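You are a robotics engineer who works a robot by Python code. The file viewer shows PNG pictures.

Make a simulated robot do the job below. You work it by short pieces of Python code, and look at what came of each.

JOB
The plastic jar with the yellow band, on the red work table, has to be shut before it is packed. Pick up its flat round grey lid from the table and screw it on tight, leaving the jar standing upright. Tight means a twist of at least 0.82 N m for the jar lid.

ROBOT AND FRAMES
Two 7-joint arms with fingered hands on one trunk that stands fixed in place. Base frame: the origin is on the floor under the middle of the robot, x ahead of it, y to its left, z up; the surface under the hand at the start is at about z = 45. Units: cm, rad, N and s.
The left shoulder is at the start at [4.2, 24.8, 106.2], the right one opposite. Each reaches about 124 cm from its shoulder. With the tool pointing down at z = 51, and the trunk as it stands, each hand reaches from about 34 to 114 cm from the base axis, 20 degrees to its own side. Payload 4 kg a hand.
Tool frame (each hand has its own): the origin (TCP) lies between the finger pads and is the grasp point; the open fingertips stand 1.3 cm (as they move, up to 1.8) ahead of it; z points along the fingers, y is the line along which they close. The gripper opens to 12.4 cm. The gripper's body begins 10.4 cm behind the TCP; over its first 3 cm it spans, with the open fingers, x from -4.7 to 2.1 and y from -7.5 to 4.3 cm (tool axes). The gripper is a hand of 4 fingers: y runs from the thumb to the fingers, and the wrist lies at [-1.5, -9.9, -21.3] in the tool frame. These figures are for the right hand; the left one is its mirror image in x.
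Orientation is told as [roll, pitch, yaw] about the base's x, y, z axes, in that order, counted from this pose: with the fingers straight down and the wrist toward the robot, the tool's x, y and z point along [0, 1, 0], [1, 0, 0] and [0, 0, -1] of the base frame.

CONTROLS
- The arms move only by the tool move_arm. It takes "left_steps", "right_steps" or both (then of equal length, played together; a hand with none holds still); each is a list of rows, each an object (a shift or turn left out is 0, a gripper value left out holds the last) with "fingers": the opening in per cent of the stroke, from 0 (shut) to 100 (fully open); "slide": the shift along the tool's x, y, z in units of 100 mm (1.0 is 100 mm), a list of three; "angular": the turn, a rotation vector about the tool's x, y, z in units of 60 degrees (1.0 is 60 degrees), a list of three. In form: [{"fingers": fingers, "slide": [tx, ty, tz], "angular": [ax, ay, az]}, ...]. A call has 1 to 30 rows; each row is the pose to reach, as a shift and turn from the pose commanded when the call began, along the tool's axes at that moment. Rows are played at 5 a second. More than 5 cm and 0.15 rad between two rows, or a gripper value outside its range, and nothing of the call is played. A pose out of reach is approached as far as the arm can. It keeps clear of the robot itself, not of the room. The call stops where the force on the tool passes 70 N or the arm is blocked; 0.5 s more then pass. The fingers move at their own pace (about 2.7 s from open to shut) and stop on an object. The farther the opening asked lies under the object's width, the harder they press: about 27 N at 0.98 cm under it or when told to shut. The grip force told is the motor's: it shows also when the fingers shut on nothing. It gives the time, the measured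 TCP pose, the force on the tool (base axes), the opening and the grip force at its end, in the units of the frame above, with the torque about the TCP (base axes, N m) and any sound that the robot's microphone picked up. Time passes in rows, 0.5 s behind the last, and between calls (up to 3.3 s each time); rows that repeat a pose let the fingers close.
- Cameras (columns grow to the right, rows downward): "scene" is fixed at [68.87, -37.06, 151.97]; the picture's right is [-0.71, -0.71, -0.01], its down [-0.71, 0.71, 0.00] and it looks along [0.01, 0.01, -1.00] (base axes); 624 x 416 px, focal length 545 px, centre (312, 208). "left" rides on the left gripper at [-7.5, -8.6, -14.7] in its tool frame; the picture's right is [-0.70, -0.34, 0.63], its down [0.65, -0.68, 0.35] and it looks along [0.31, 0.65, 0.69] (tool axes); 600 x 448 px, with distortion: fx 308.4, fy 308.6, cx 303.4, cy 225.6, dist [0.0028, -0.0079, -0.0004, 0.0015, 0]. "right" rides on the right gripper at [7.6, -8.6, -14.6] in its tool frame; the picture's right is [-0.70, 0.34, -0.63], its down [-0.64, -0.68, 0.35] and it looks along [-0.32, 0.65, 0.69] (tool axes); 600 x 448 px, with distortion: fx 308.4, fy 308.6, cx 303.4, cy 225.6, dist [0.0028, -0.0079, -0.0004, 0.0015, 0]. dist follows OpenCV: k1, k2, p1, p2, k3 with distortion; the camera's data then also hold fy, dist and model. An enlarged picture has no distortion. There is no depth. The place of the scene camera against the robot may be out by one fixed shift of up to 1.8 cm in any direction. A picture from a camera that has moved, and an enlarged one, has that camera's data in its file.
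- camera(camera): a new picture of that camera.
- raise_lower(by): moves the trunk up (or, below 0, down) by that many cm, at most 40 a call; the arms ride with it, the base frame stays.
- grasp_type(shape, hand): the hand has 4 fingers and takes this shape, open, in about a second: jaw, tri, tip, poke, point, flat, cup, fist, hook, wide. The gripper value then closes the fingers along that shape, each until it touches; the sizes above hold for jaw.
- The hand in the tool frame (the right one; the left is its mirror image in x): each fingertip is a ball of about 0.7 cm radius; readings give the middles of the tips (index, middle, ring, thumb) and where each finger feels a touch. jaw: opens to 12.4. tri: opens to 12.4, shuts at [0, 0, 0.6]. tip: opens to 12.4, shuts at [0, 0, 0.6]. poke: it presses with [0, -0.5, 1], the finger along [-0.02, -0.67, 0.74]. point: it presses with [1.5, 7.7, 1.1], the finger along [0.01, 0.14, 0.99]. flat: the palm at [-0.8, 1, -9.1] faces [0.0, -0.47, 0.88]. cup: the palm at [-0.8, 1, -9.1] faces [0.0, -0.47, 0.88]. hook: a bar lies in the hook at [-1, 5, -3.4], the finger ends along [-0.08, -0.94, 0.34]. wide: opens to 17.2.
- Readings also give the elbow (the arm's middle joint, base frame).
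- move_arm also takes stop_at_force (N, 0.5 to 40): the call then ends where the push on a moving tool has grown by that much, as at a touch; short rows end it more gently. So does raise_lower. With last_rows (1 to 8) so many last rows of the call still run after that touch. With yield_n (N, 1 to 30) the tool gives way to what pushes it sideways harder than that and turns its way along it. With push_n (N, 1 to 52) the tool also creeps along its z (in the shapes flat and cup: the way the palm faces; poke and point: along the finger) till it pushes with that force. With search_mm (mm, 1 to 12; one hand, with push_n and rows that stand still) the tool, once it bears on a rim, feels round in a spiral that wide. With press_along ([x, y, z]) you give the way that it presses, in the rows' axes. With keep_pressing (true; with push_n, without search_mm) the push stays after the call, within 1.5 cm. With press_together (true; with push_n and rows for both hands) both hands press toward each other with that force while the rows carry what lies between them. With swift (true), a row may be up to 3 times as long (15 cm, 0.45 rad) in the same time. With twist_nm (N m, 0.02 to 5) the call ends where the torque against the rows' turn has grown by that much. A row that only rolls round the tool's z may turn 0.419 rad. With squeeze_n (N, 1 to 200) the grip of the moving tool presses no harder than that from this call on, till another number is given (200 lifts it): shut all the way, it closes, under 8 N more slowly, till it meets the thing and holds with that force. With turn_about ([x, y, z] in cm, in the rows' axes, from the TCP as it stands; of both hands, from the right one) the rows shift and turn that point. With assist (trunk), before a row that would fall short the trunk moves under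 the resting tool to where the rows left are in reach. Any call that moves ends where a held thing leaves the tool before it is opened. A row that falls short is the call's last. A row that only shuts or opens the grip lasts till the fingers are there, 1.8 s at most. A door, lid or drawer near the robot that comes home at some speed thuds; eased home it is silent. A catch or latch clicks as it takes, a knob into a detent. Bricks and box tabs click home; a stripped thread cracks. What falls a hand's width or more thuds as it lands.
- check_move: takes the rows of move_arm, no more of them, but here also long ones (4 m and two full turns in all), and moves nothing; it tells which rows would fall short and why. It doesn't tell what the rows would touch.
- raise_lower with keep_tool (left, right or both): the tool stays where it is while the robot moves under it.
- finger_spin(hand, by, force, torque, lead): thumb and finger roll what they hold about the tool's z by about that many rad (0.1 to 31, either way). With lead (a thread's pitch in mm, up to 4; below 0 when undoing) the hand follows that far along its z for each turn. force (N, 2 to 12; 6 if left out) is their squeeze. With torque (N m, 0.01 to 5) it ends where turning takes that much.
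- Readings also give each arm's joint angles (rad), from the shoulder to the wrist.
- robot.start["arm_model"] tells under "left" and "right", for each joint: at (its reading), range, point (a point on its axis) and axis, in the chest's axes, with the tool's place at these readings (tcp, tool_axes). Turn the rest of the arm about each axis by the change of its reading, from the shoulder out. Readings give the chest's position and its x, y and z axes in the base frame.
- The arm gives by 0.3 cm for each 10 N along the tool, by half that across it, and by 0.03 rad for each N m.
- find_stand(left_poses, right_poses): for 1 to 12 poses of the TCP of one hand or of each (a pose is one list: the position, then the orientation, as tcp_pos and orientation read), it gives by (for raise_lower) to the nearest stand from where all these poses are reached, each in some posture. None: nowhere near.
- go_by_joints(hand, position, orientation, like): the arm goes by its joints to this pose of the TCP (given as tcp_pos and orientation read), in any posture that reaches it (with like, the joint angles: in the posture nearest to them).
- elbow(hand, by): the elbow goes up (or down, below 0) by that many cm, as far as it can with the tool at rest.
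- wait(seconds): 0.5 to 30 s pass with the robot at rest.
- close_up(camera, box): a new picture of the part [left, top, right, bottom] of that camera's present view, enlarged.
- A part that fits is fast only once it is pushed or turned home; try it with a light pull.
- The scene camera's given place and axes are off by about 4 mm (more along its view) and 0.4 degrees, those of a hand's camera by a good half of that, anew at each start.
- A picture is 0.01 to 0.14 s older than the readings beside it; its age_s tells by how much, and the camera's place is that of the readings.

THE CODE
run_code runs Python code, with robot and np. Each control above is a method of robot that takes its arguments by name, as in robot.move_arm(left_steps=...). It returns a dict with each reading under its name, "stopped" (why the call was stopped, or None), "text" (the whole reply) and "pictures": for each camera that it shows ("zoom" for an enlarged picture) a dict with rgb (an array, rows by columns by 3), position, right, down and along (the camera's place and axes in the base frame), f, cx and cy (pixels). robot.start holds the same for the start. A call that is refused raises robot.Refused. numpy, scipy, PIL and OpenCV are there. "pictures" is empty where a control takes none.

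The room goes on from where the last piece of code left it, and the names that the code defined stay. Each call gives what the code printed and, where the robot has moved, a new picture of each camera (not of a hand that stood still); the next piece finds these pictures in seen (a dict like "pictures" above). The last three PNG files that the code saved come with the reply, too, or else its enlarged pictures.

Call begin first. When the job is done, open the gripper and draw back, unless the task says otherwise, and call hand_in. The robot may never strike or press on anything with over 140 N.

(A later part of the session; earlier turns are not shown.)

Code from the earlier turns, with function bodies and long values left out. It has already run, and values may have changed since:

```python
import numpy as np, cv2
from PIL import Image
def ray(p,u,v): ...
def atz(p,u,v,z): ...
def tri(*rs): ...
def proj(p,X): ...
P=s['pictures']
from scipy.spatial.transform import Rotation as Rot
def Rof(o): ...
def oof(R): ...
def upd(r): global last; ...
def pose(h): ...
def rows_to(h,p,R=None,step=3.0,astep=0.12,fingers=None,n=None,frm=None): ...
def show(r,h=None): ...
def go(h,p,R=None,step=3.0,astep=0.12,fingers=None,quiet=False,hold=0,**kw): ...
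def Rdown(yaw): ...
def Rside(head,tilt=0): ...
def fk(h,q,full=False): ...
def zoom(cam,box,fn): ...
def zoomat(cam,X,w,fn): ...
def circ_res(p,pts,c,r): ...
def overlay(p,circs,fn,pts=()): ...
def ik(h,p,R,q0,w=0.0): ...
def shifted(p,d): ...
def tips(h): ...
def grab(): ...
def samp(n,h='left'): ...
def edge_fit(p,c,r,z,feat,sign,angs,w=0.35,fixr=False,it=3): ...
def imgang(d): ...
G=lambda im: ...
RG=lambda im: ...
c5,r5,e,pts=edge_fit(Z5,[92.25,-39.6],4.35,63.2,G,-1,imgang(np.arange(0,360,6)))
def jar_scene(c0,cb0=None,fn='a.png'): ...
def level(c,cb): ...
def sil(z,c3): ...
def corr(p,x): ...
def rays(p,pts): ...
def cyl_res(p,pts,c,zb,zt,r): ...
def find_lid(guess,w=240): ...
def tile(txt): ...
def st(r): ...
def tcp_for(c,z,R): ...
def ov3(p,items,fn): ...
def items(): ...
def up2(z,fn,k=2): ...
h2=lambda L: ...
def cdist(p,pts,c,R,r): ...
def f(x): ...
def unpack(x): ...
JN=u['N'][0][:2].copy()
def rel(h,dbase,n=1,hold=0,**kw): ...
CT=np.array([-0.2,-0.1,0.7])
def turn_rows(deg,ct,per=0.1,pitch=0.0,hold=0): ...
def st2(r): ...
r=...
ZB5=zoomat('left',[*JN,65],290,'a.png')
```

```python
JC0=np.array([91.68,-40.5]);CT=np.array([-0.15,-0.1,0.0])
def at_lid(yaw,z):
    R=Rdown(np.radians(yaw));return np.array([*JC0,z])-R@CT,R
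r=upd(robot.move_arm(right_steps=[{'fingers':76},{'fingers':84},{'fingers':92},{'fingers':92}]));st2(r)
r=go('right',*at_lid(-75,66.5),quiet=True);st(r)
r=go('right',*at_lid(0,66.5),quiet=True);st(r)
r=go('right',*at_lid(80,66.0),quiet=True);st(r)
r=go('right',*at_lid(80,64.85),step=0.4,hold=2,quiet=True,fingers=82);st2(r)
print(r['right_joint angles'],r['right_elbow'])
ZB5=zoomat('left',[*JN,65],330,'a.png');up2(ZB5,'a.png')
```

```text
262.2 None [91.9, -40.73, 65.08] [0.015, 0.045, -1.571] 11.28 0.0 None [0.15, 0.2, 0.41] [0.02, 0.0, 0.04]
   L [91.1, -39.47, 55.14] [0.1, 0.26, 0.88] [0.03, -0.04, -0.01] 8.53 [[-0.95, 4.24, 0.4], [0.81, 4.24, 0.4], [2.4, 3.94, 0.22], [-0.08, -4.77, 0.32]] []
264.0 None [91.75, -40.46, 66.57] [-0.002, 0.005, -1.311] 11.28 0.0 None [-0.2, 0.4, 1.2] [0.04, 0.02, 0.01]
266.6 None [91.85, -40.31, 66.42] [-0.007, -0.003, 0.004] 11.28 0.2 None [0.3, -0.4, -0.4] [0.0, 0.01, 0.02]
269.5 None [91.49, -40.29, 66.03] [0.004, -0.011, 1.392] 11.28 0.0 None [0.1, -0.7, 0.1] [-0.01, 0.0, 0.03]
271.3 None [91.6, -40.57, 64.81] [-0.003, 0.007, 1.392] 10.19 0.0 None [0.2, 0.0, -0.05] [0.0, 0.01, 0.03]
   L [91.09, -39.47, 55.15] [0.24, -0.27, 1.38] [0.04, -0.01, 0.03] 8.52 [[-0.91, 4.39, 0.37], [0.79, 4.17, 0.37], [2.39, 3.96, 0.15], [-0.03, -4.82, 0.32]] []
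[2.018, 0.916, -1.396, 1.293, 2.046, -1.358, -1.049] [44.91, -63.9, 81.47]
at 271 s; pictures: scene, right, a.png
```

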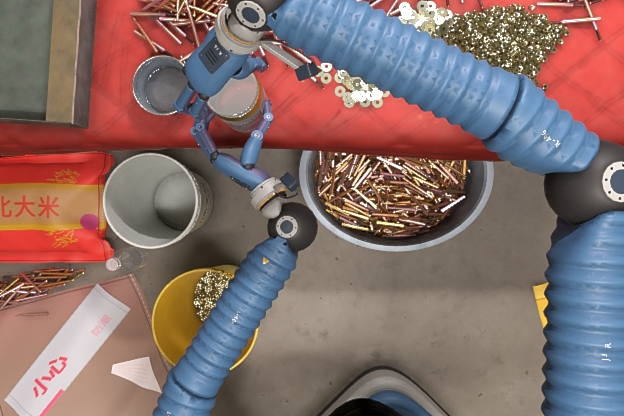

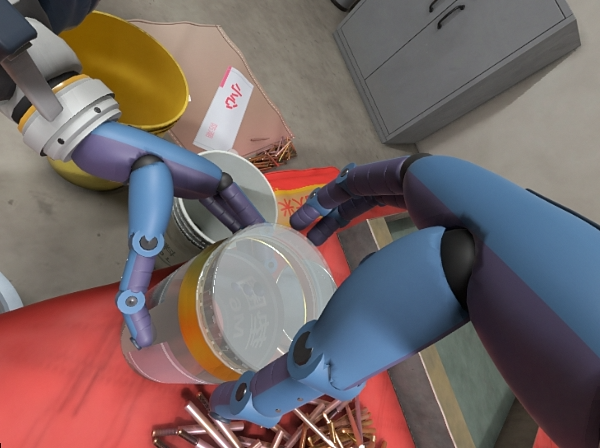

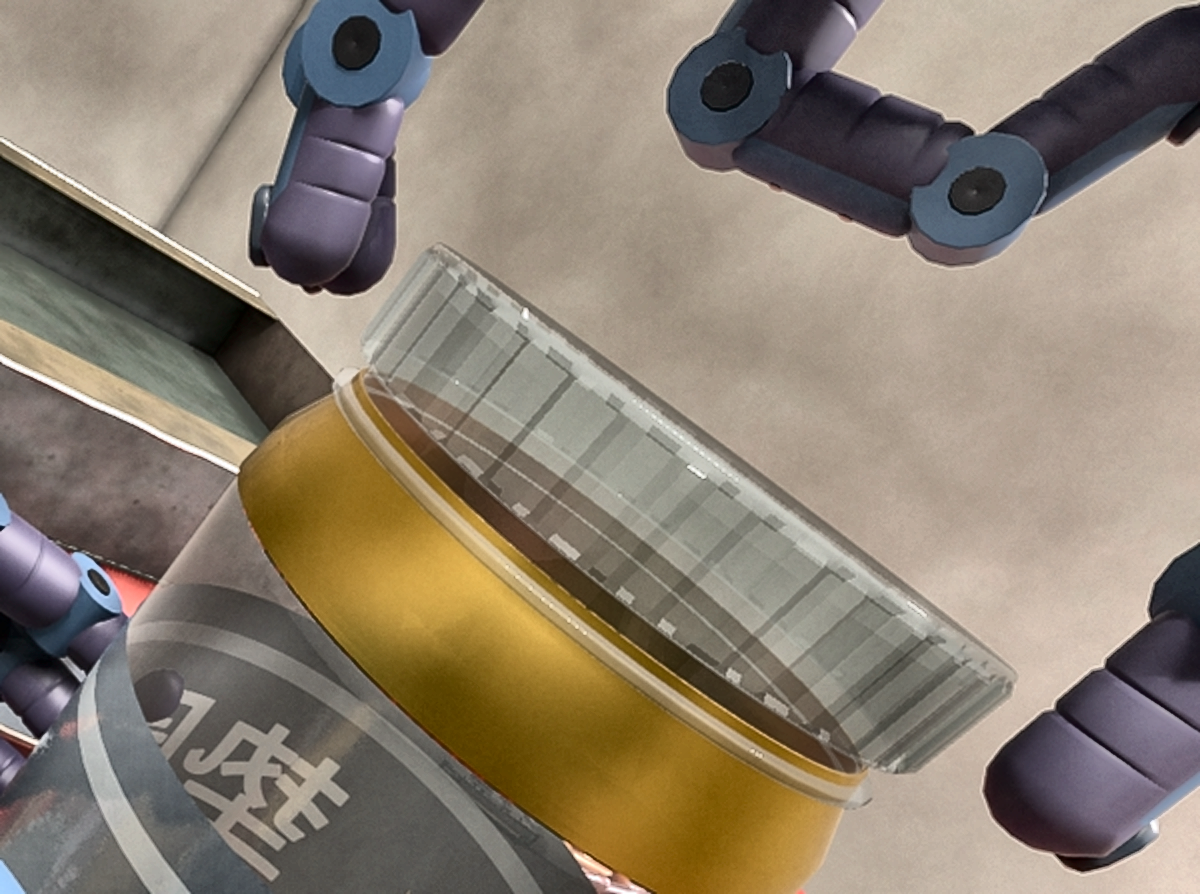

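```python
r=upd(robot.move_arm(right_steps=[{'fingers':0}]*6,squeeze_n=5))
r=upd(robot.move_arm(right_steps=[{'fingers':0}]*4,squeeze_n=10));st2(r);print(r['right_fingertips'])
for k in range(3):
    r=upd(robot.move_arm(right_steps=turn_rows(45,CT,per=0.05,pitch=0.4,hold=3),twist_nm=0.3));st2(r)
    if r['stopped'] or r['right_moment'][2]>0.3: break
ZB5=zoomat('left',[*JN,65],330,'a.png');up2(ZB5,'a.png')
```

```text
274.4 None [91.58, -40.6, 64.82] [-0.003, 0.012, 1.394] 8.56 9.8 [[0.69, 4.3, 0.51], [-0.75, 4.43, 0.53], None, [-0.01, -4.39, -0.25]] [-0.02, -1.08, 3.4] [-0.15, 0.04, 0.02]
   L [91.1, -39.47, 55.14] [0.67, 0.08, 1.47] [0.02, 0.06, -0.02] 8.52 [[-0.93, 4.32, 0.44], [0.89, 4.26, 0.47], [2.47, 4.05, 0.24], [-0.07, -4.78, 0.3]] []
[[0.74, 4.85, 0.54], [-0.86, 4.96, 0.49], [-2.4, -0.67, -7.86], [0.06, -5.31, 0.58]]
278.3 None [91.66, -40.4, 64.93] [-0.001, 0.013, 0.612] 8.53 10.0 [[0.72, 4.27, 0.48], [-0.77, 4.26, 0.5], None, [0.05, -4.33, -0.1]] [-0.75, -0.68, 1.47] [-0.09, 0.12, 0.09]
   L [91.1, -39.47, 55.15] [1.25, 1.39, 0.86] [0.09, -0.03, -0.05] 8.53 [[-0.73, 4.33, 0.47], [0.79, 4.18, 0.41], [2.39, 4.04, 0.26], [-0.06, -4.81, 0.28]] []
280.6 stopped in row 9 (right hand): the torque grew by the amount asked; the commanded pose is now the measured one [91.69, -40.42, 64.94] [0.006, 0.016, 0.253] 8.51 10.3 [[0.78, 4.32, 0.48], [-0.84, 4.31, 0.51], None, [-0.06, -4.2, -0.16]] [-1.0, -0.7, 2.2] [0.05, 0.16, 0.3]
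   L [91.1, -39.51, 55.16] [0.0, 0.5, 1.9] [0.03, -0.02, -0.28] 8.59 [[-0.78, 4.33, 0.34], [0.83, 4.2, 0.35], [2.52, 4.03, 0.2], [0.03, -4.74, 0.32]] []
at 281 s; pictures: scene, right, a.png
```

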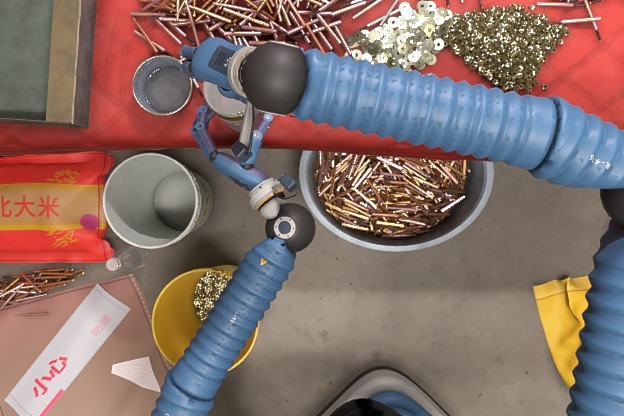

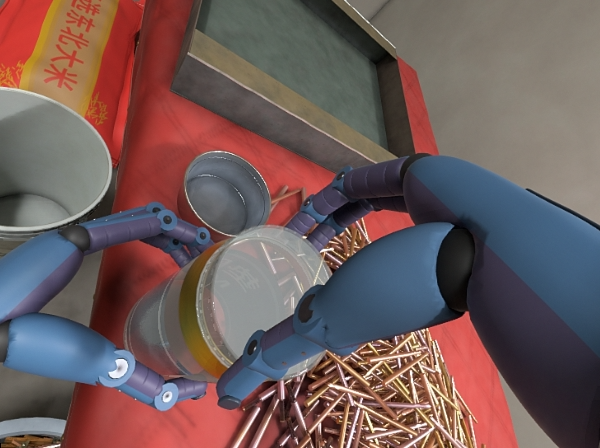

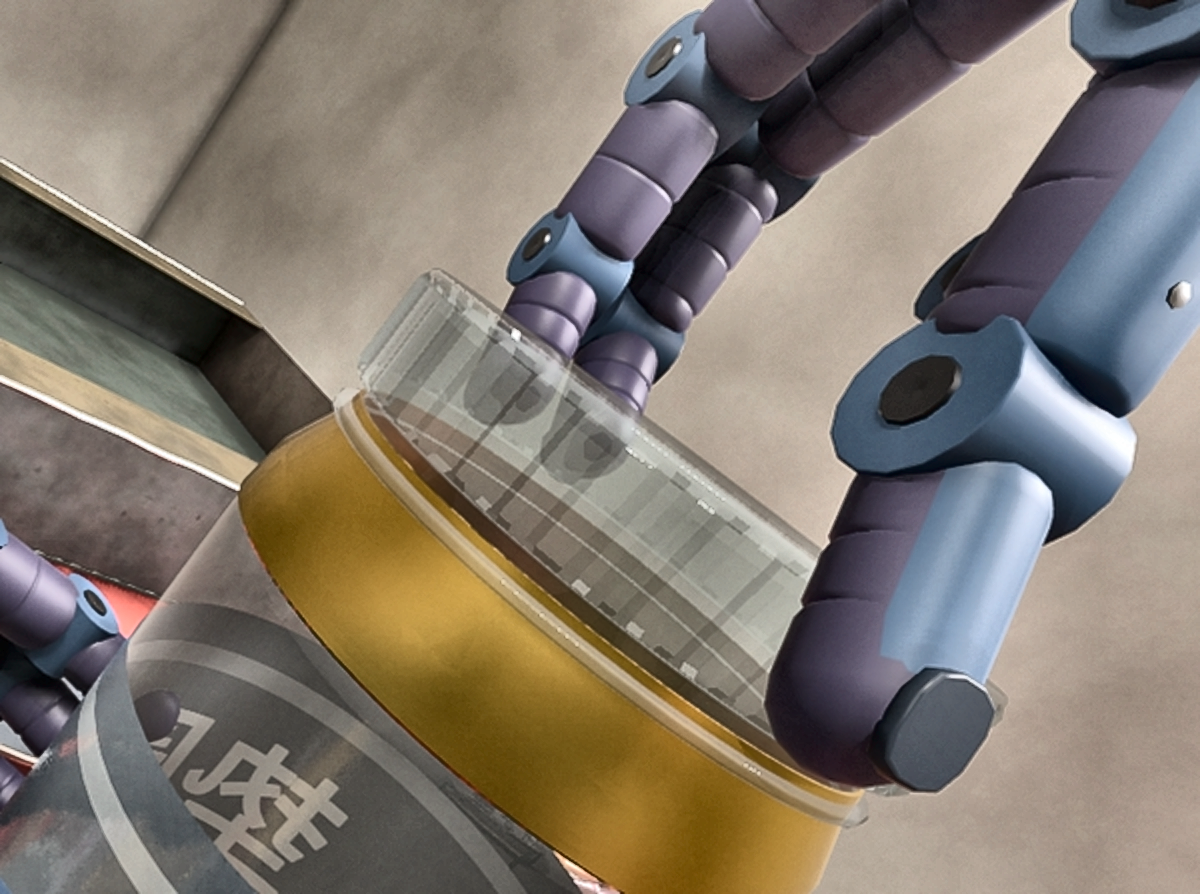

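```python
ZL0=zoom('left',[240,130,560,369],'b.png')
r=upd(robot.move_arm(right_steps=[{'fingers':0}]*5,squeeze_n=26));st2(r);print(r['right_fingertips'])
def brief(r): print(r['clock'],r['stopped'],'yaw',r['right_orientation'][2],'M',r['right_moment'],'Lm',r['left_moment'],'F',r.get('right_mean force'),r['right_finger_gap'],r['right_gripper_force'],r['right_touch'][3] if r.get('right_touch') else None,'Lgap',r['left_finger_gap'],r['left_touch'][3])
for k in range(6):
    if r['right_finger_gap']<8.1 or r['right_moment'][2]>0.75: break
    r=upd(robot.move_arm(right_steps=turn_rows(3,CT,per=0.02,pitch=0.4,hold=2)));brief(r)
ZL1=zoom('left',[240,130,560,369],'c.png')
```

```text
281.6 None [91.53, -40.48, 65.03] [0.004, 0.023, 0.254] 8.41 25.8 [[0.73, 4.34, 0.48], [-0.79, 4.29, 0.52], None, [-0.08, -4.29, -0.1]] [-1.65, -1.19, 3.18] [-0.04, 0.31, 0.31]
   L [91.1, -39.5, 55.16] [1.08, 1.08, 1.51] [0.09, -0.03, -0.26] 8.59 [[-0.72, 4.29, 0.43], [0.74, 4.2, 0.41], [2.54, 3.9, 0.2], [0.07, -4.7, 0.36]] []
[[0.86, 4.7, 0.49], [-0.87, 4.73, 0.45], [-2.33, -0.74, -8.0], [-0.08, -5.05, 0.4]]
282.7 None yaw 0.211 M [-0.01, 0.42, 0.5] Lm [-0.05, 0.08, -0.5] F [-2.09, -0.54, 4.23] 8.37 25.7 [-0.04, -4.27, -0.01] Lgap 8.54 [-0.01, -4.73, 0.29]
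283.8 None yaw 0.165 M [-0.04, 0.47, 0.61] Lm [-0.05, 0.12, -0.52] F [-2.5, -0.74, 3.89] 8.37 25.6 [-0.01, -4.27, -0.02] Lgap 8.58 [-0.03, -4.74, 0.26]
285.0 None yaw 0.112 M [0.0, 0.46, 0.68] Lm [-0.03, 0.08, -0.66] F [-2.89, -0.71, 4.96] 8.32 25.9 [0.0, -4.4, 0.06] Lgap 8.56 [0.05, -4.69, 0.27]
286.1 None yaw 0.059 M [-0.02, 0.63, 0.82] Lm [-0.04, 0.11, -0.75] F [-3.01, -0.59, 5.8] 8.3 25.9 [0.02, -4.38, 0.02] Lgap 8.55 [0.05, -4.73, 0.29]
at 286 s; pictures: scene, right, b.png, c.png
```

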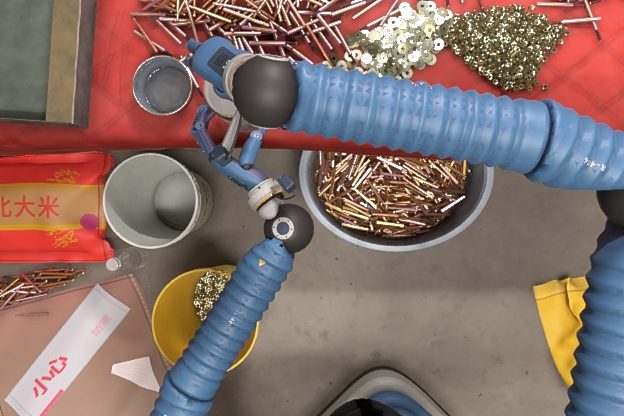

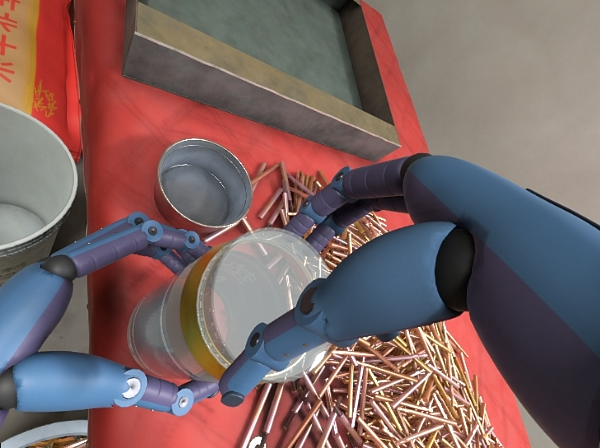

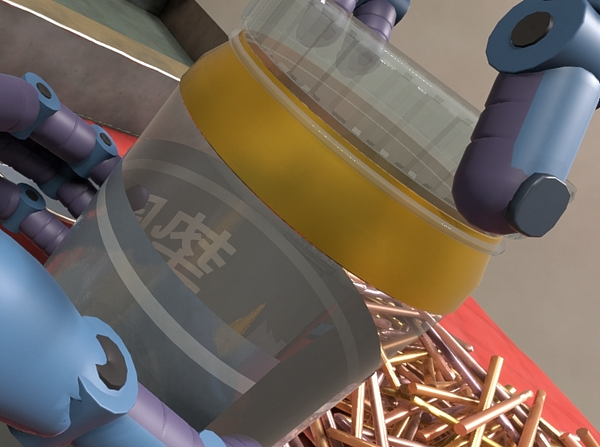

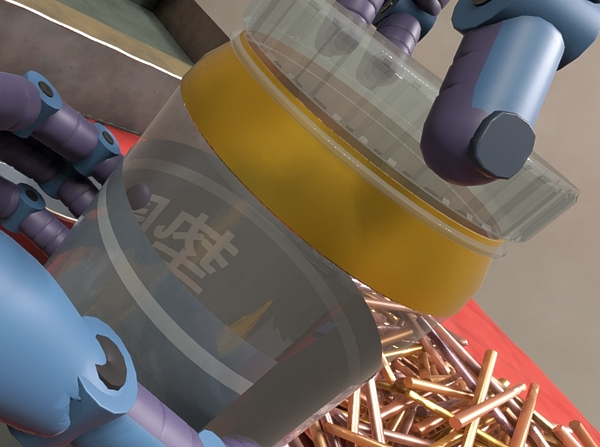

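```python
for k in range(5):
    if r['right_finger_gap']<8.0 or r['right_moment'][2]>1.03: break
    r=upd(robot.move_arm(right_steps=turn_rows(3,CT,per=0.02,pitch=4.0,hold=2)));brief(r)
    snd=[l for l in r['text'].split('\n') if not l.startswith(('left','right','trunk','chest','clock'))]
    if snd: print(snd)
r=upd(robot.wait(seconds=0.6));brief(r)
ZL2=zoom('left',[240,130,560,369],'c.png')
```

```text
287.3 None yaw 0.013 M [0.06, 0.67, 0.92] Lm [0.02, 0.03, -0.91] F [-3.37, 0.29, 5.17] 8.33 26.0 [0.02, -4.43, 0.08] Lgap 8.57 [-0.03, -4.7, 0.42]
288.5 None yaw -0.034 M [0.09, 0.59, 1.05] Lm [0.0, -0.02, -0.96] F [-2.61, 1.04, 7.14] 8.33 25.8 [0.05, -4.45, 0.1] Lgap 8.58 [-0.01, -4.74, 0.47]
289.1 None yaw -0.034 M [0.09, 0.54, 0.98] Lm [0.03, 0.0, -0.97] F [-3.2, 0.76, 7.46] 8.32 26.5 [0.08, -4.49, 0.19] Lgap 8.58 [-0.05, -4.61, 0.38]
at 289 s; pictures: scene, right, c.png
```

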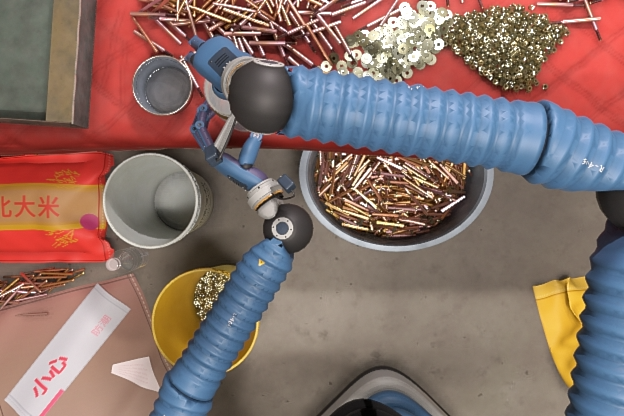

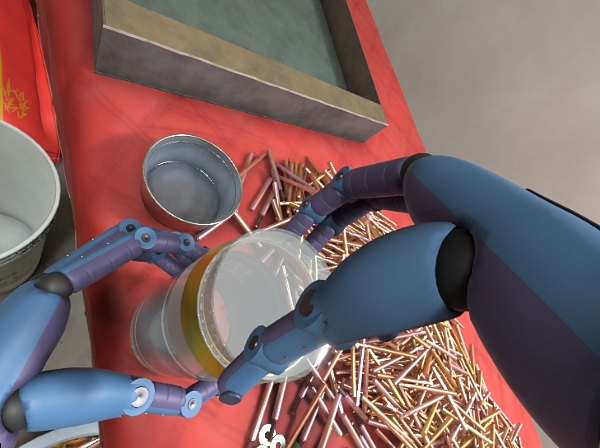

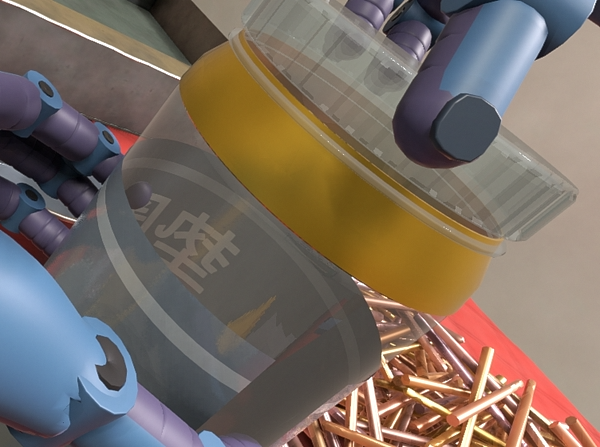

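```python
r=upd(robot.move_arm(right_steps=turn_rows(3.5,CT,per=0.025,pitch=4.0,hold=2)));brief(r)
print([l for l in r['text'].split('\n') if not l.startswith(('left','right','trunk','chest','clock'))])
ZL3=zoom('left',[240,130,560,369],'b.png')
r=upd(robot.move_arm(right_steps=turn_rows(-2.5,CT,per=0.025,hold=1)));brief(r)
r=upd(robot.move_arm(right_steps=[{'fingers':0}]*3,squeeze_n=5));brief(r)
r=upd(robot.move_arm(right_steps=[{'fingers':76},{'fingers':84},{'fingers':92},{'fingers':92}]));st2(r)
ZL4=zoom('left',[240,130,560,369],'c.png')
```

```text
290.4 None yaw -0.101 M [0.19, 0.78, 0.64] Lm [0.23, -0.17, -0.74] F [-2.57, 4.68, 9.88] 8.28 25.6 [0.26, -4.31, 0.24] Lgap 8.57 [-0.05, -4.67, 0.38]
[]
291.5 None yaw -0.075 M [0.11, 0.8, 0.28] Lm [0.29, -0.22, -0.36] F None 8.15 26.4 [0.23, -4.33, 0.18] Lgap 8.56 [-0.02, -4.68, 0.33]
292.6 None yaw -0.08 M [0.07, 0.47, 0.08] Lm [0.28, -0.21, -0.14] F [-0.72, 5.15, 7.98] 8.38 5.5 [0.08, -4.33, 0.06] Lgap 8.56 [-0.13, -4.73, 0.3]
296.2 None [91.65, -40.1, 65.06] [0.013, 0.033, -0.078] 11.1 0.1 None [0.15, 0.59, 0.27] [-0.02, 0.0, 0.0]
   L [91.2, -39.57, 55.17] [-0.29, -0.6, 0.27] [-0.02, 0.05, 0.03] 8.57 [[-0.75, 4.27, 0.54], [0.81, 4.18, 0.5], [2.37, 3.99, 0.17], [-0.12, -4.73, 0.41]] []
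at 296 s; pictures: scene, right, b.png, c.png
```

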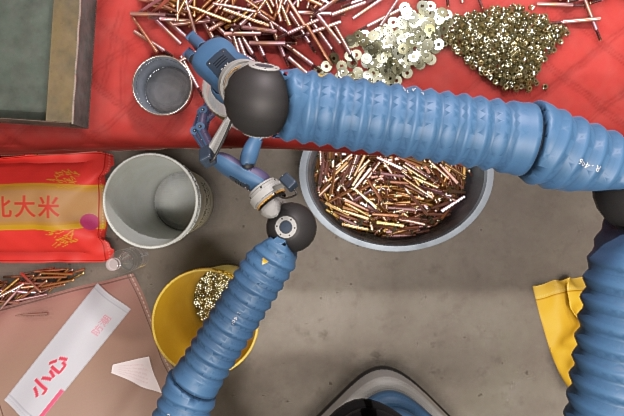

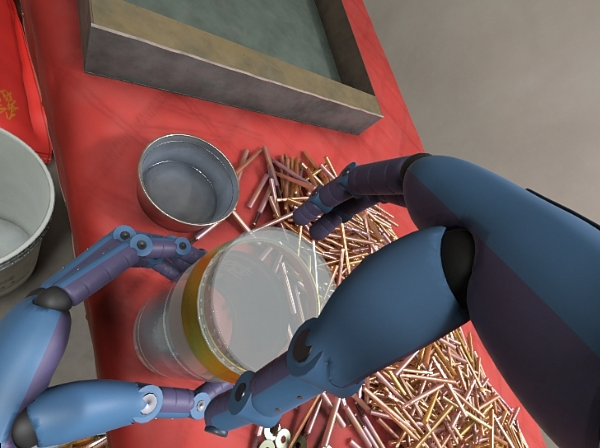

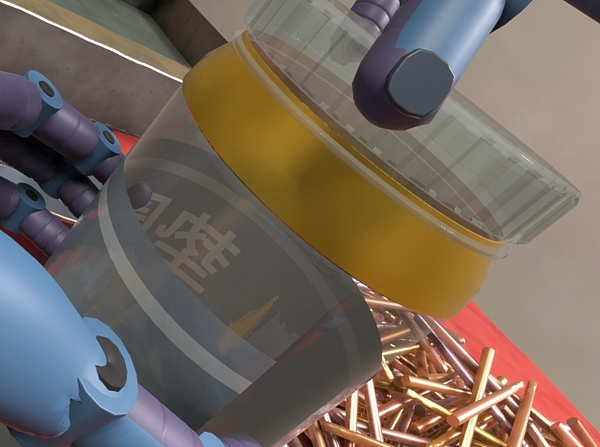

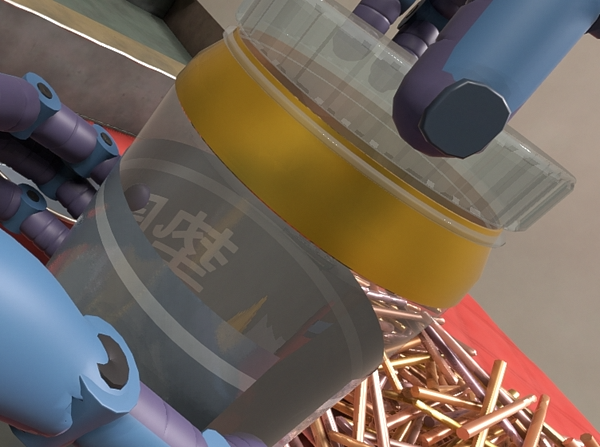

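```python
Image.fromarray(np.hstack([cv2.resize(z['rgb'][60:260,330:600],None,fx=2,fy=2,interpolation=cv2.INTER_CUBIC) for z in (ZL1,ZL2,ZL3)])).save('a.png')
r=go('right',*at_lid(70,65.3),quiet=True);st(r)
r=go('right',*at_lid(70,64.7),step=0.3,hold=2,quiet=True,fingers=82);st(r)
r=upd(robot.move_arm(right_steps=[{'fingers':0}]*6,squeeze_n=5));st2(r)
r=upd(robot.move_arm(right_steps=[{'fingers':0}]*5,squeeze_n=26));st2(r);print(r['right_fingertips'])
ZT0=zoom('left',[300,110,560,304],'b.png')
```

```text
298.9 None [91.62, -40.61, 64.92] [-0.024, -0.008, 1.215] 11.1 0.1 None [-0.6, -0.7, 0.0] [0.03, 0.02, 0.03]
300.1 None [91.58, -40.53, 64.75] [0.002, 0.006, 1.222] 10.16 0.0 None [-0.05, -0.35, 0.2] [-0.03, 0.0, -0.02]
301.9 stopped in row 2 (right hand): the held thing left the tool; the commanded pose is now the measured one [91.69, -40.47, 64.82] [0.002, 0.004, 1.222] 8.3 4.9 [[0.96, 3.96, 0.53], [-0.89, 4.04, 0.49], None, [0.08, -4.64, -0.34]] [0.35, 0.35, 0.12] [-0.1, 0.04, 0.01]
   L [91.12, -39.62, 55.02] [1.05, -0.33, 3.56] [0.16, -0.09, 0.01] 8.51 [[-0.91, 4.28, 0.38], [0.83, 4.15, 0.34], [2.42, 4.02, 0.22], [-0.02, -4.82, 0.36]] []
303.1 None [91.63, -40.55, 65.16] [0.0, 0.024, 1.222] 8.08 25.7 [[0.9, 4.29, 0.55], [-0.88, 4.34, 0.6], None, [0.11, -4.44, -0.03]] [0.36, -0.75, 4.86] [-0.62, 0.27, 0.11]
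   L [91.13, -39.6, 55.01] [0.89, -1.21, 3.61] [0.14, -0.06, 0.02] 8.51 [[-0.9, 4.29, 0.39], [0.8, 4.26, 0.35], [2.36, 4.02, 0.17], [0.0, -4.81, 0.27]] []
[[0.89, 4.54, 0.47], [-0.94, 4.76, 0.57], [-2.43, -0.58, -7.89], [0.01, -5.25, 0.31]]
at 303 s; pictures: scene, right, a.png, b.png
```

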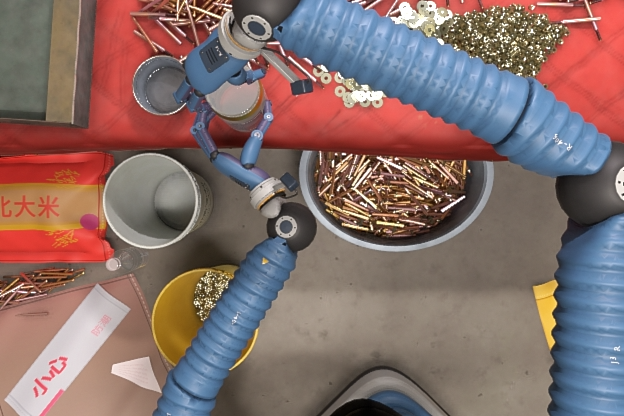

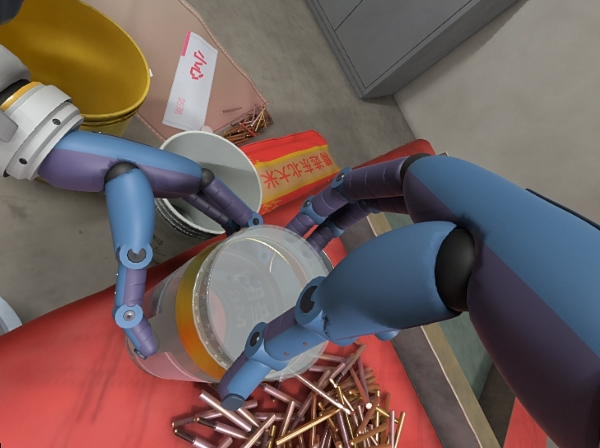

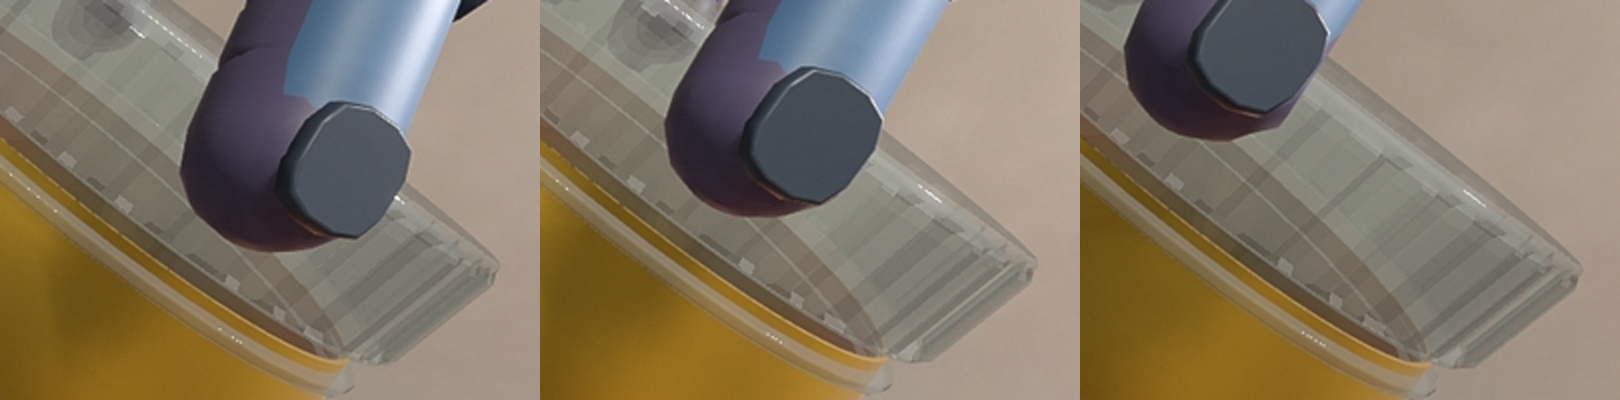

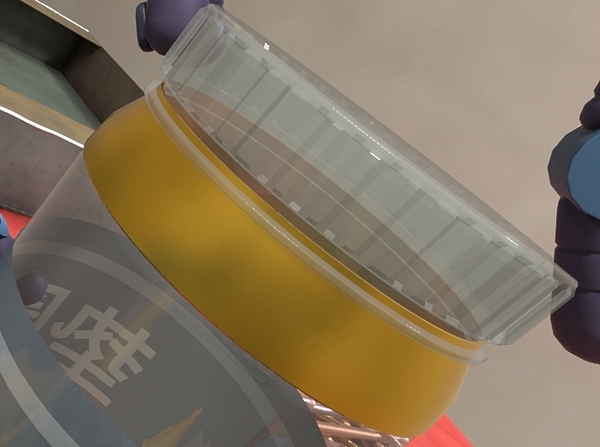

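```python
r=rel('right',[0,0,-0.25],1,2);brief(r)
ZT0=zoom('left',[300,110,560,304],'b.png')
for k in range(7):
    r=upd(robot.move_arm(right_steps=turn_rows(2.2,CT,per=0.025,pitch=2.0,hold=2)));brief(r)
    if r['stopped'] or r['right_finger_gap']<7.9 or r['right_moment'][2]>0.92: break
ZT1=zoom('left',[300,110,560,304],'c.png')
```

```text
303.8 None yaw 1.224 M [-0.72, 0.28, 0.16] Lm [0.13, -0.04, -0.06] F [0.56, -3.05, 10.68] 8.08 26.5 [0.12, -4.45, 0.02] Lgap 8.52 [-0.04, -4.74, 0.41]
304.7 None yaw 1.191 M [-0.69, 0.31, 0.31] Lm [0.14, -0.04, -0.22] F [-0.41, -2.78, 11.27] 8.09 26.4 [0.0, -4.47, 0.05] Lgap 8.52 [0.03, -4.78, 0.34]
305.8 None yaw 1.16 M [-0.78, 0.44, 0.59] Lm [0.12, -0.05, -0.42] F [-0.61, -4.0, 10.59] 8.05 26.5 [0.06, -4.4, -0.07] Lgap 8.52 [0.05, -4.85, 0.3]
306.7 None yaw 1.132 M [-0.89, 0.49, 0.85] Lm [0.06, 0.01, -0.7] F [-1.47, -5.84, 11.53] 8.0 26.0 [-0.06, -4.34, 0.06] Lgap 8.55 [0.0, -4.85, 0.31]
307.6 None yaw 1.095 M [-0.81, 0.5, 1.07] Lm [0.0, 0.01, -0.9] F [-2.09, -4.94, 9.95] 7.99 25.8 [-0.11, -4.49, 0.03] Lgap 8.55 [-0.01, -4.76, 0.45]
at 308 s; pictures: scene, right, b.png, c.png
```

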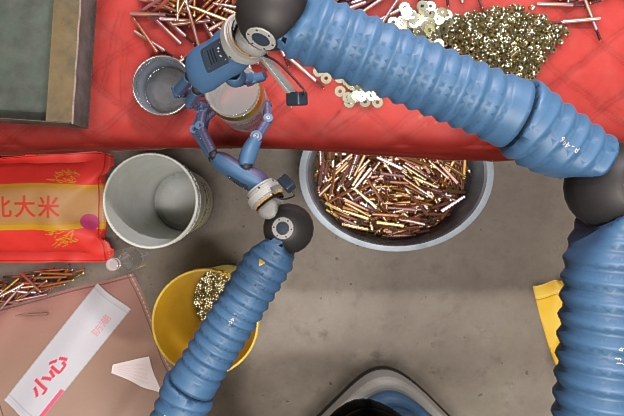

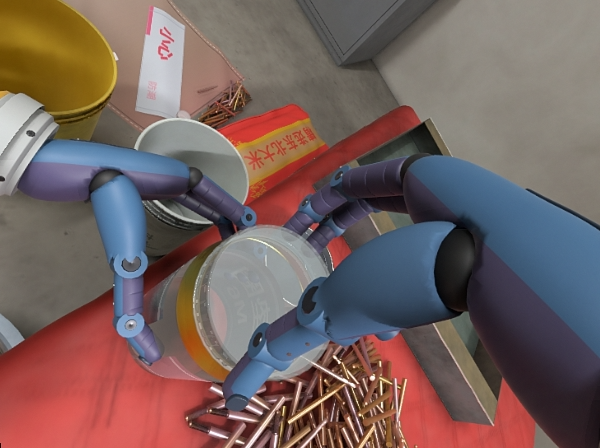

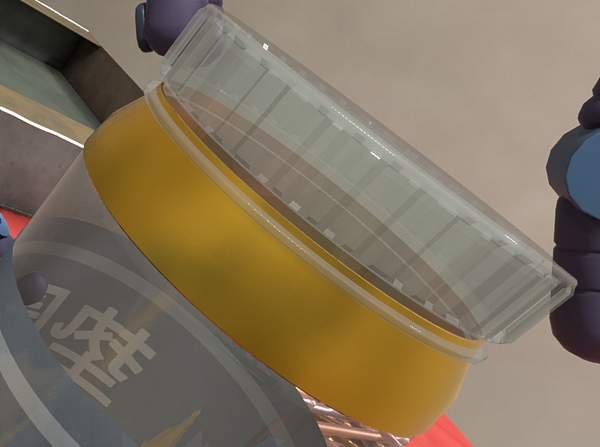

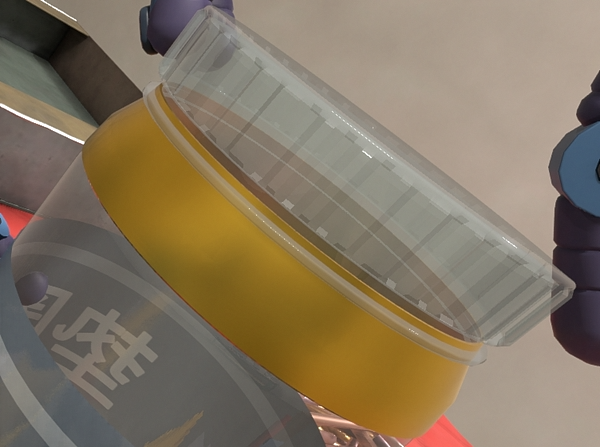

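```python
r=upd(robot.move_arm(right_steps=turn_rows(-2.5,CT,per=0.025,hold=1)));brief(r)
r=upd(robot.move_arm(right_steps=[{'fingers':0}]*3,squeeze_n=5));brief(r)
r=upd(robot.move_arm(right_steps=[{'fingers':76},{'fingers':84},{'fingers':92},{'fingers':96},{'fingers':96}]));st2(r)
if r['right_finger_gap']>10.5:
    p,R=pose('right')
    r=go('right',p+[0,0,8],Rdown(np.radians(60)),step=1.5,quiet=True);st(r)
    r=go('right',[76,-58,76],Rdown(0),step=2.5,quiet=True);st2(r)
    c,cb=jar_scene([92.2,-40.8],[92.2,-40.85])
    ZT2=zoom('left',[300,110,560,304],'c.png')
```

```text
308.4 None yaw 1.138 M [-0.86, 0.48, 0.82] Lm [0.07, 0.01, -0.7] F None 8.0 25.9 [0.14, -4.38, 0.03] Lgap 8.55 [0.01, -4.8, 0.39]
309.5 None yaw 1.126 M [-0.25, 0.16, 0.4] Lm [0.16, -0.1, -0.4] F [-0.42, -3.01, 10.63] 8.13 5.6 [-0.04, -4.73, -0.23] Lgap 8.55 [-0.06, -4.74, 0.32]
313.5 None [91.73, -40.37, 64.96] [0.003, 0.02, 1.137] 11.95 0.3 None [0.36, 0.38, -0.06] [0.01, 0.05, -0.01]
   L [91.15, -39.53, 55.2] [-0.25, -0.24, 0.4] [0.01, 0.07, 0.02] 8.54 [[-0.87, 4.29, 0.42], [0.87, 4.2, 0.31], [2.5, 3.91, 0.13], [0.1, -4.81, 0.25]] []
315.1 None [91.59, -40.56, 72.43] [0.002, -0.018, 1.02] 11.95 0.0 None [-0.9, -0.9, -0.1] [0.0, 0.0, -0.04]
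317.6 None [75.94, -58.01, 76.11] [-0.003, -0.003, -0.001] 11.97 0.0 None [0.0, -0.5, 0.3] [0.0, -0.04, 0.0]
   L [91.06, -39.58, 55.26] [0.4, -1.0, 3.9] [-0.01, 0.03, 0.0] 8.54 [[-0.75, 4.29, 0.39], [0.94, 4.25, 0.42], [2.6, 4.04, 0.24], [0.01, -4.64, 0.3]] []
top [ 92.67 -40.63] 0.041 bot [ 92.54 -40.86] 0.006 tilt deg [0.48 0.83]
at 318 s; pictures: scene, right, a.png, c.png
```

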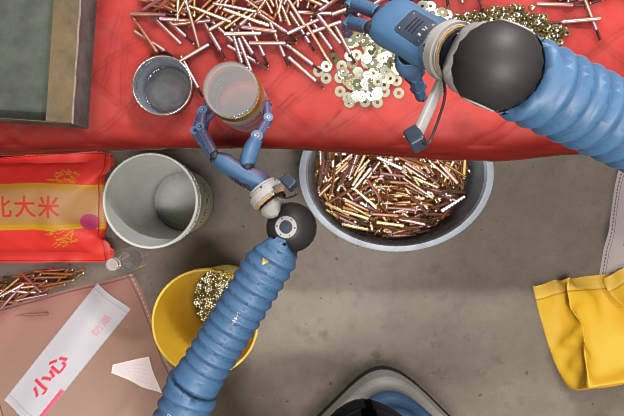

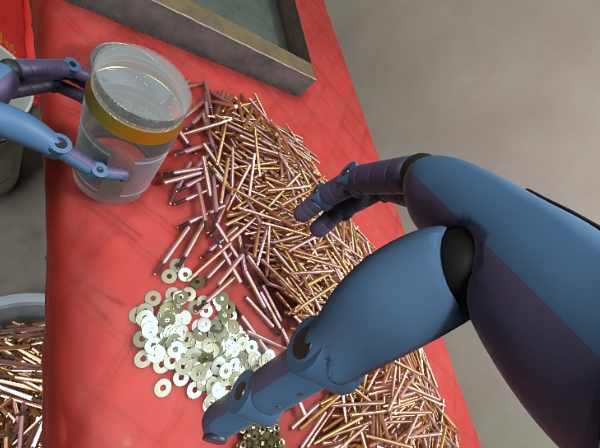

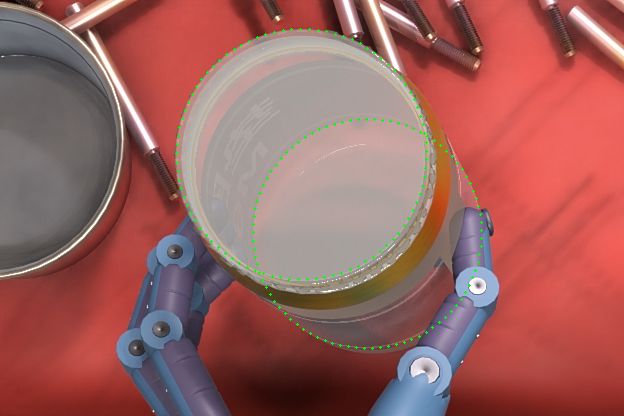

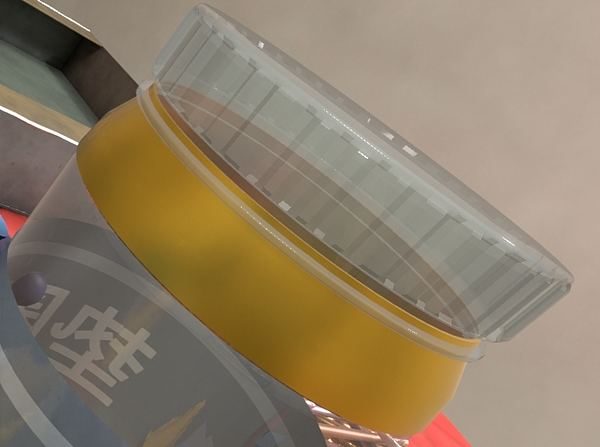

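```python
r=upd(robot.move_arm(left_steps=[{'fingers':0}]*2,squeeze_n=6))
r=upd(robot.move_arm(left_steps=[{'fingers':76},{'fingers':80},{'fingers':86},{'fingers':93},{'fingers':100},{'fingers':100},{'fingers':100}]));show(r,'left')
za=zoom('scene',[170,45,305,135],'a.png')
```

```text
clock: 326.5
left_tcp_pos: [91.17, -39.56, 55.09]
left_orientation: [-1.359, -0.024, 0.768]
left_wrist_force: [-0.4, 0.0, 0.1]
left_mean force: [0.06, -0.05, 0.1]
left_moment: [0.03, 0.0, 0.01]
left_finger_gap: 11.81
left_gripper_force: 0.0
left_shape: jaw
left_fingertips: [[-0.86, 6.78, 0.43], [0.88, 6.98, 0.47], [2.6, 6.88, -0.01], [-0.04, -6.91, 0.08]]
left_joint angles: [1.527, -0.119, -1.398, 1.286, -0.386, -1.215, 2.88]
left_elbow: [54.7, 14.97, 58.07]
left joints allow a turn about the tool's z of: [3.665, -1.396]
trunk travel left (down, up): [-2.6, 45.2]
chest position: [7.23, -0.47, 84.55]
chest axes: [[0.8836, 0.0026, -0.4683], [0.0, 1.0, 0.0055], [0.4683, -0.0049, 0.8836]]
at 327 s; pictures: scene, left, a.png
```

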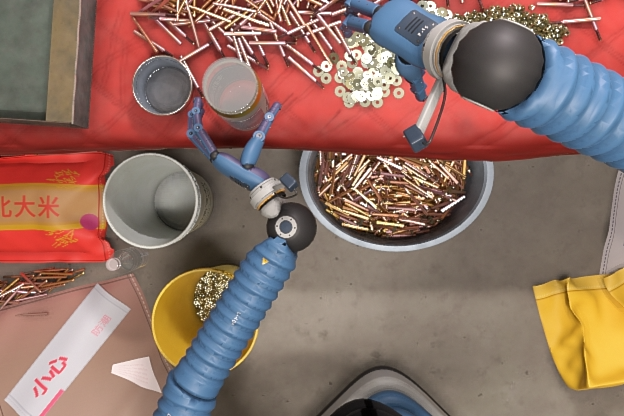

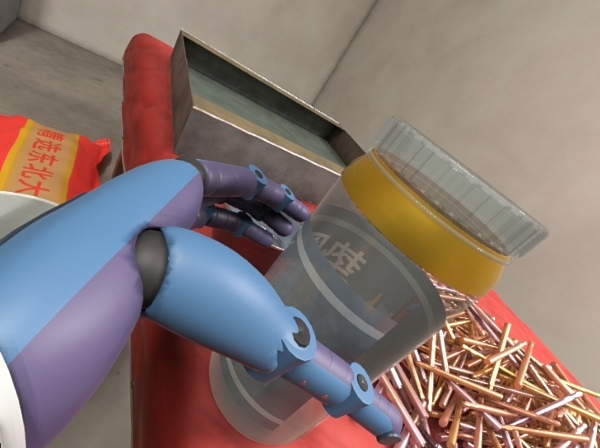

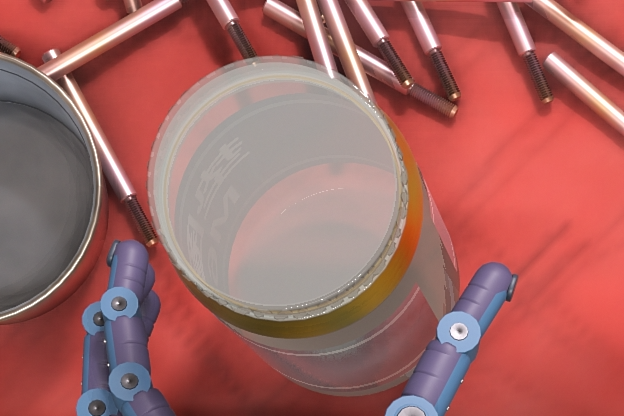

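```python
p,R=pose('left')
r=go('left',p-10*R[:,2],R,step=1.2,quiet=True,stop_at_force=4);print(r['stopped'],r['left_tcp_pos'])
p,R=pose('left')
r=go('left',p-9*R[:,2]+[0,0,6],R,step=2,quiet=True);print(r['stopped'],r['left_tcp_pos'])
r=go('right',[58,-62,78],Rdown(0),step=2.5,quiet=True,fingers=100);st(r)
r=upd(robot.wait(seconds=2))
S=robot.camera(camera='scene')['pictures']['scene']
Image.fromarray(np.vstack([cv2.resize(P['scene']['rgb'][:170],None,fx=2,fy=2),cv2.resize(S['rgb'][:170],None,fx=2,fy=2)])).save('a.png')
zoomat('left',[91.7,-41,57],260,'b.png')
c,cb=jar_scene([92.6,-41.2],[92.6,-41.2],'c.png');print(cb-c5)
```

```text
None [84.12, -32.62, 57.21]
None [77.99, -26.54, 65.09]
338.4 None [58.06, -61.97, 78.27] [0.001, 0.0, 0.004] 11.54 0.0 None [0.4, -0.7, -0.8] [-0.03, -0.01, -0.03]
top [ 92.67 -40.88] 0.018 bot [ 92.68 -40.9 ] 0.006 tilt deg [-0.04  0.07]
[ 0.26898322 -1.45272796]
at 344 s; pictures: scene, right, left, a.png, b.png, c.png
```

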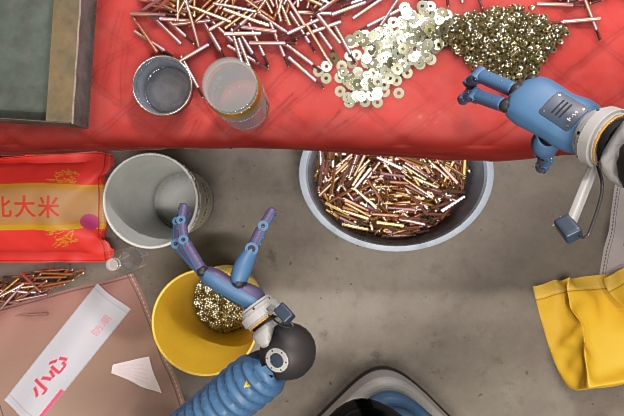

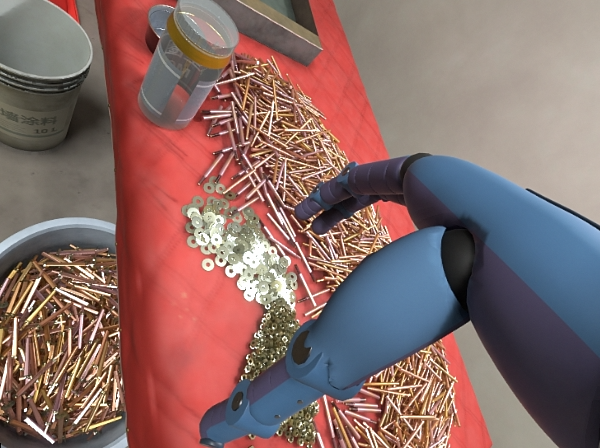

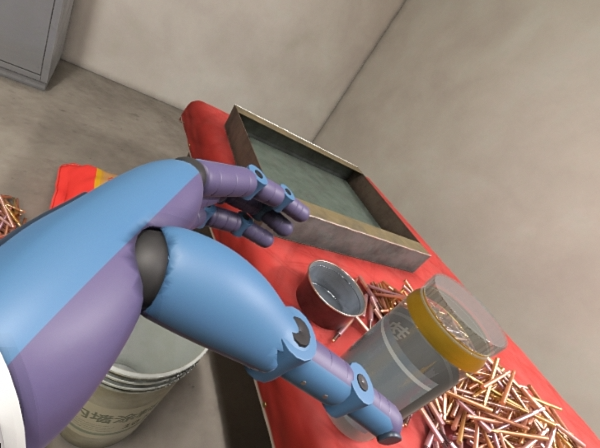

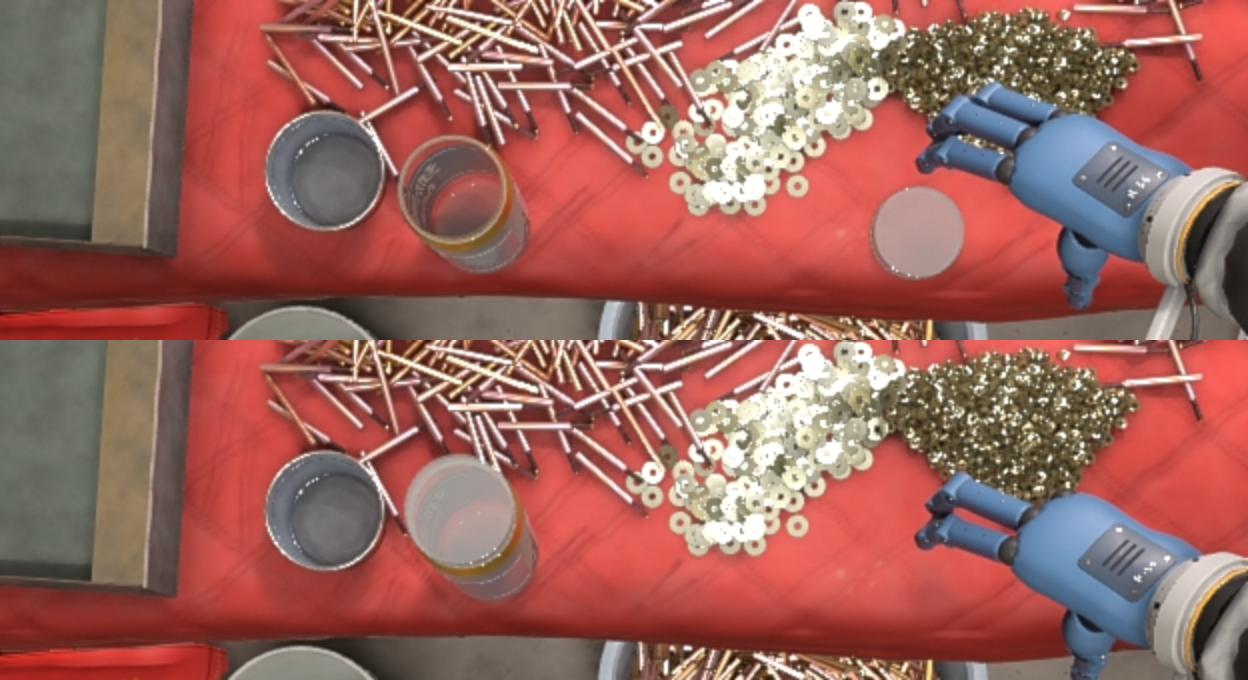

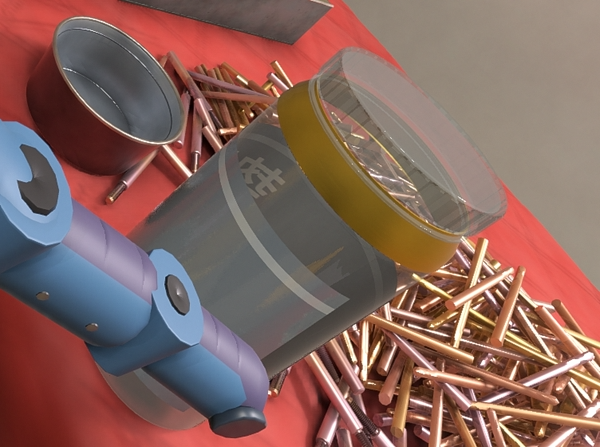

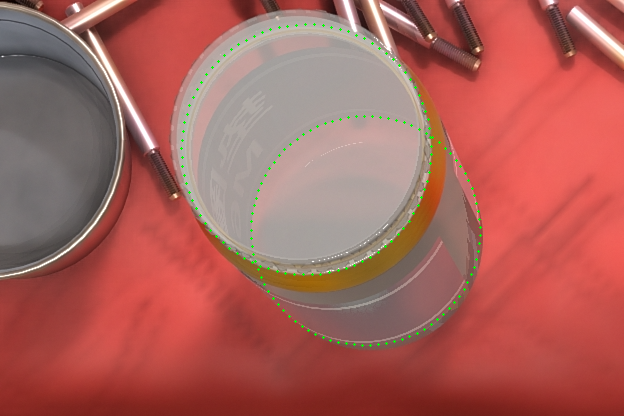

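Request:
hand_in()

```text
Handed in.
```

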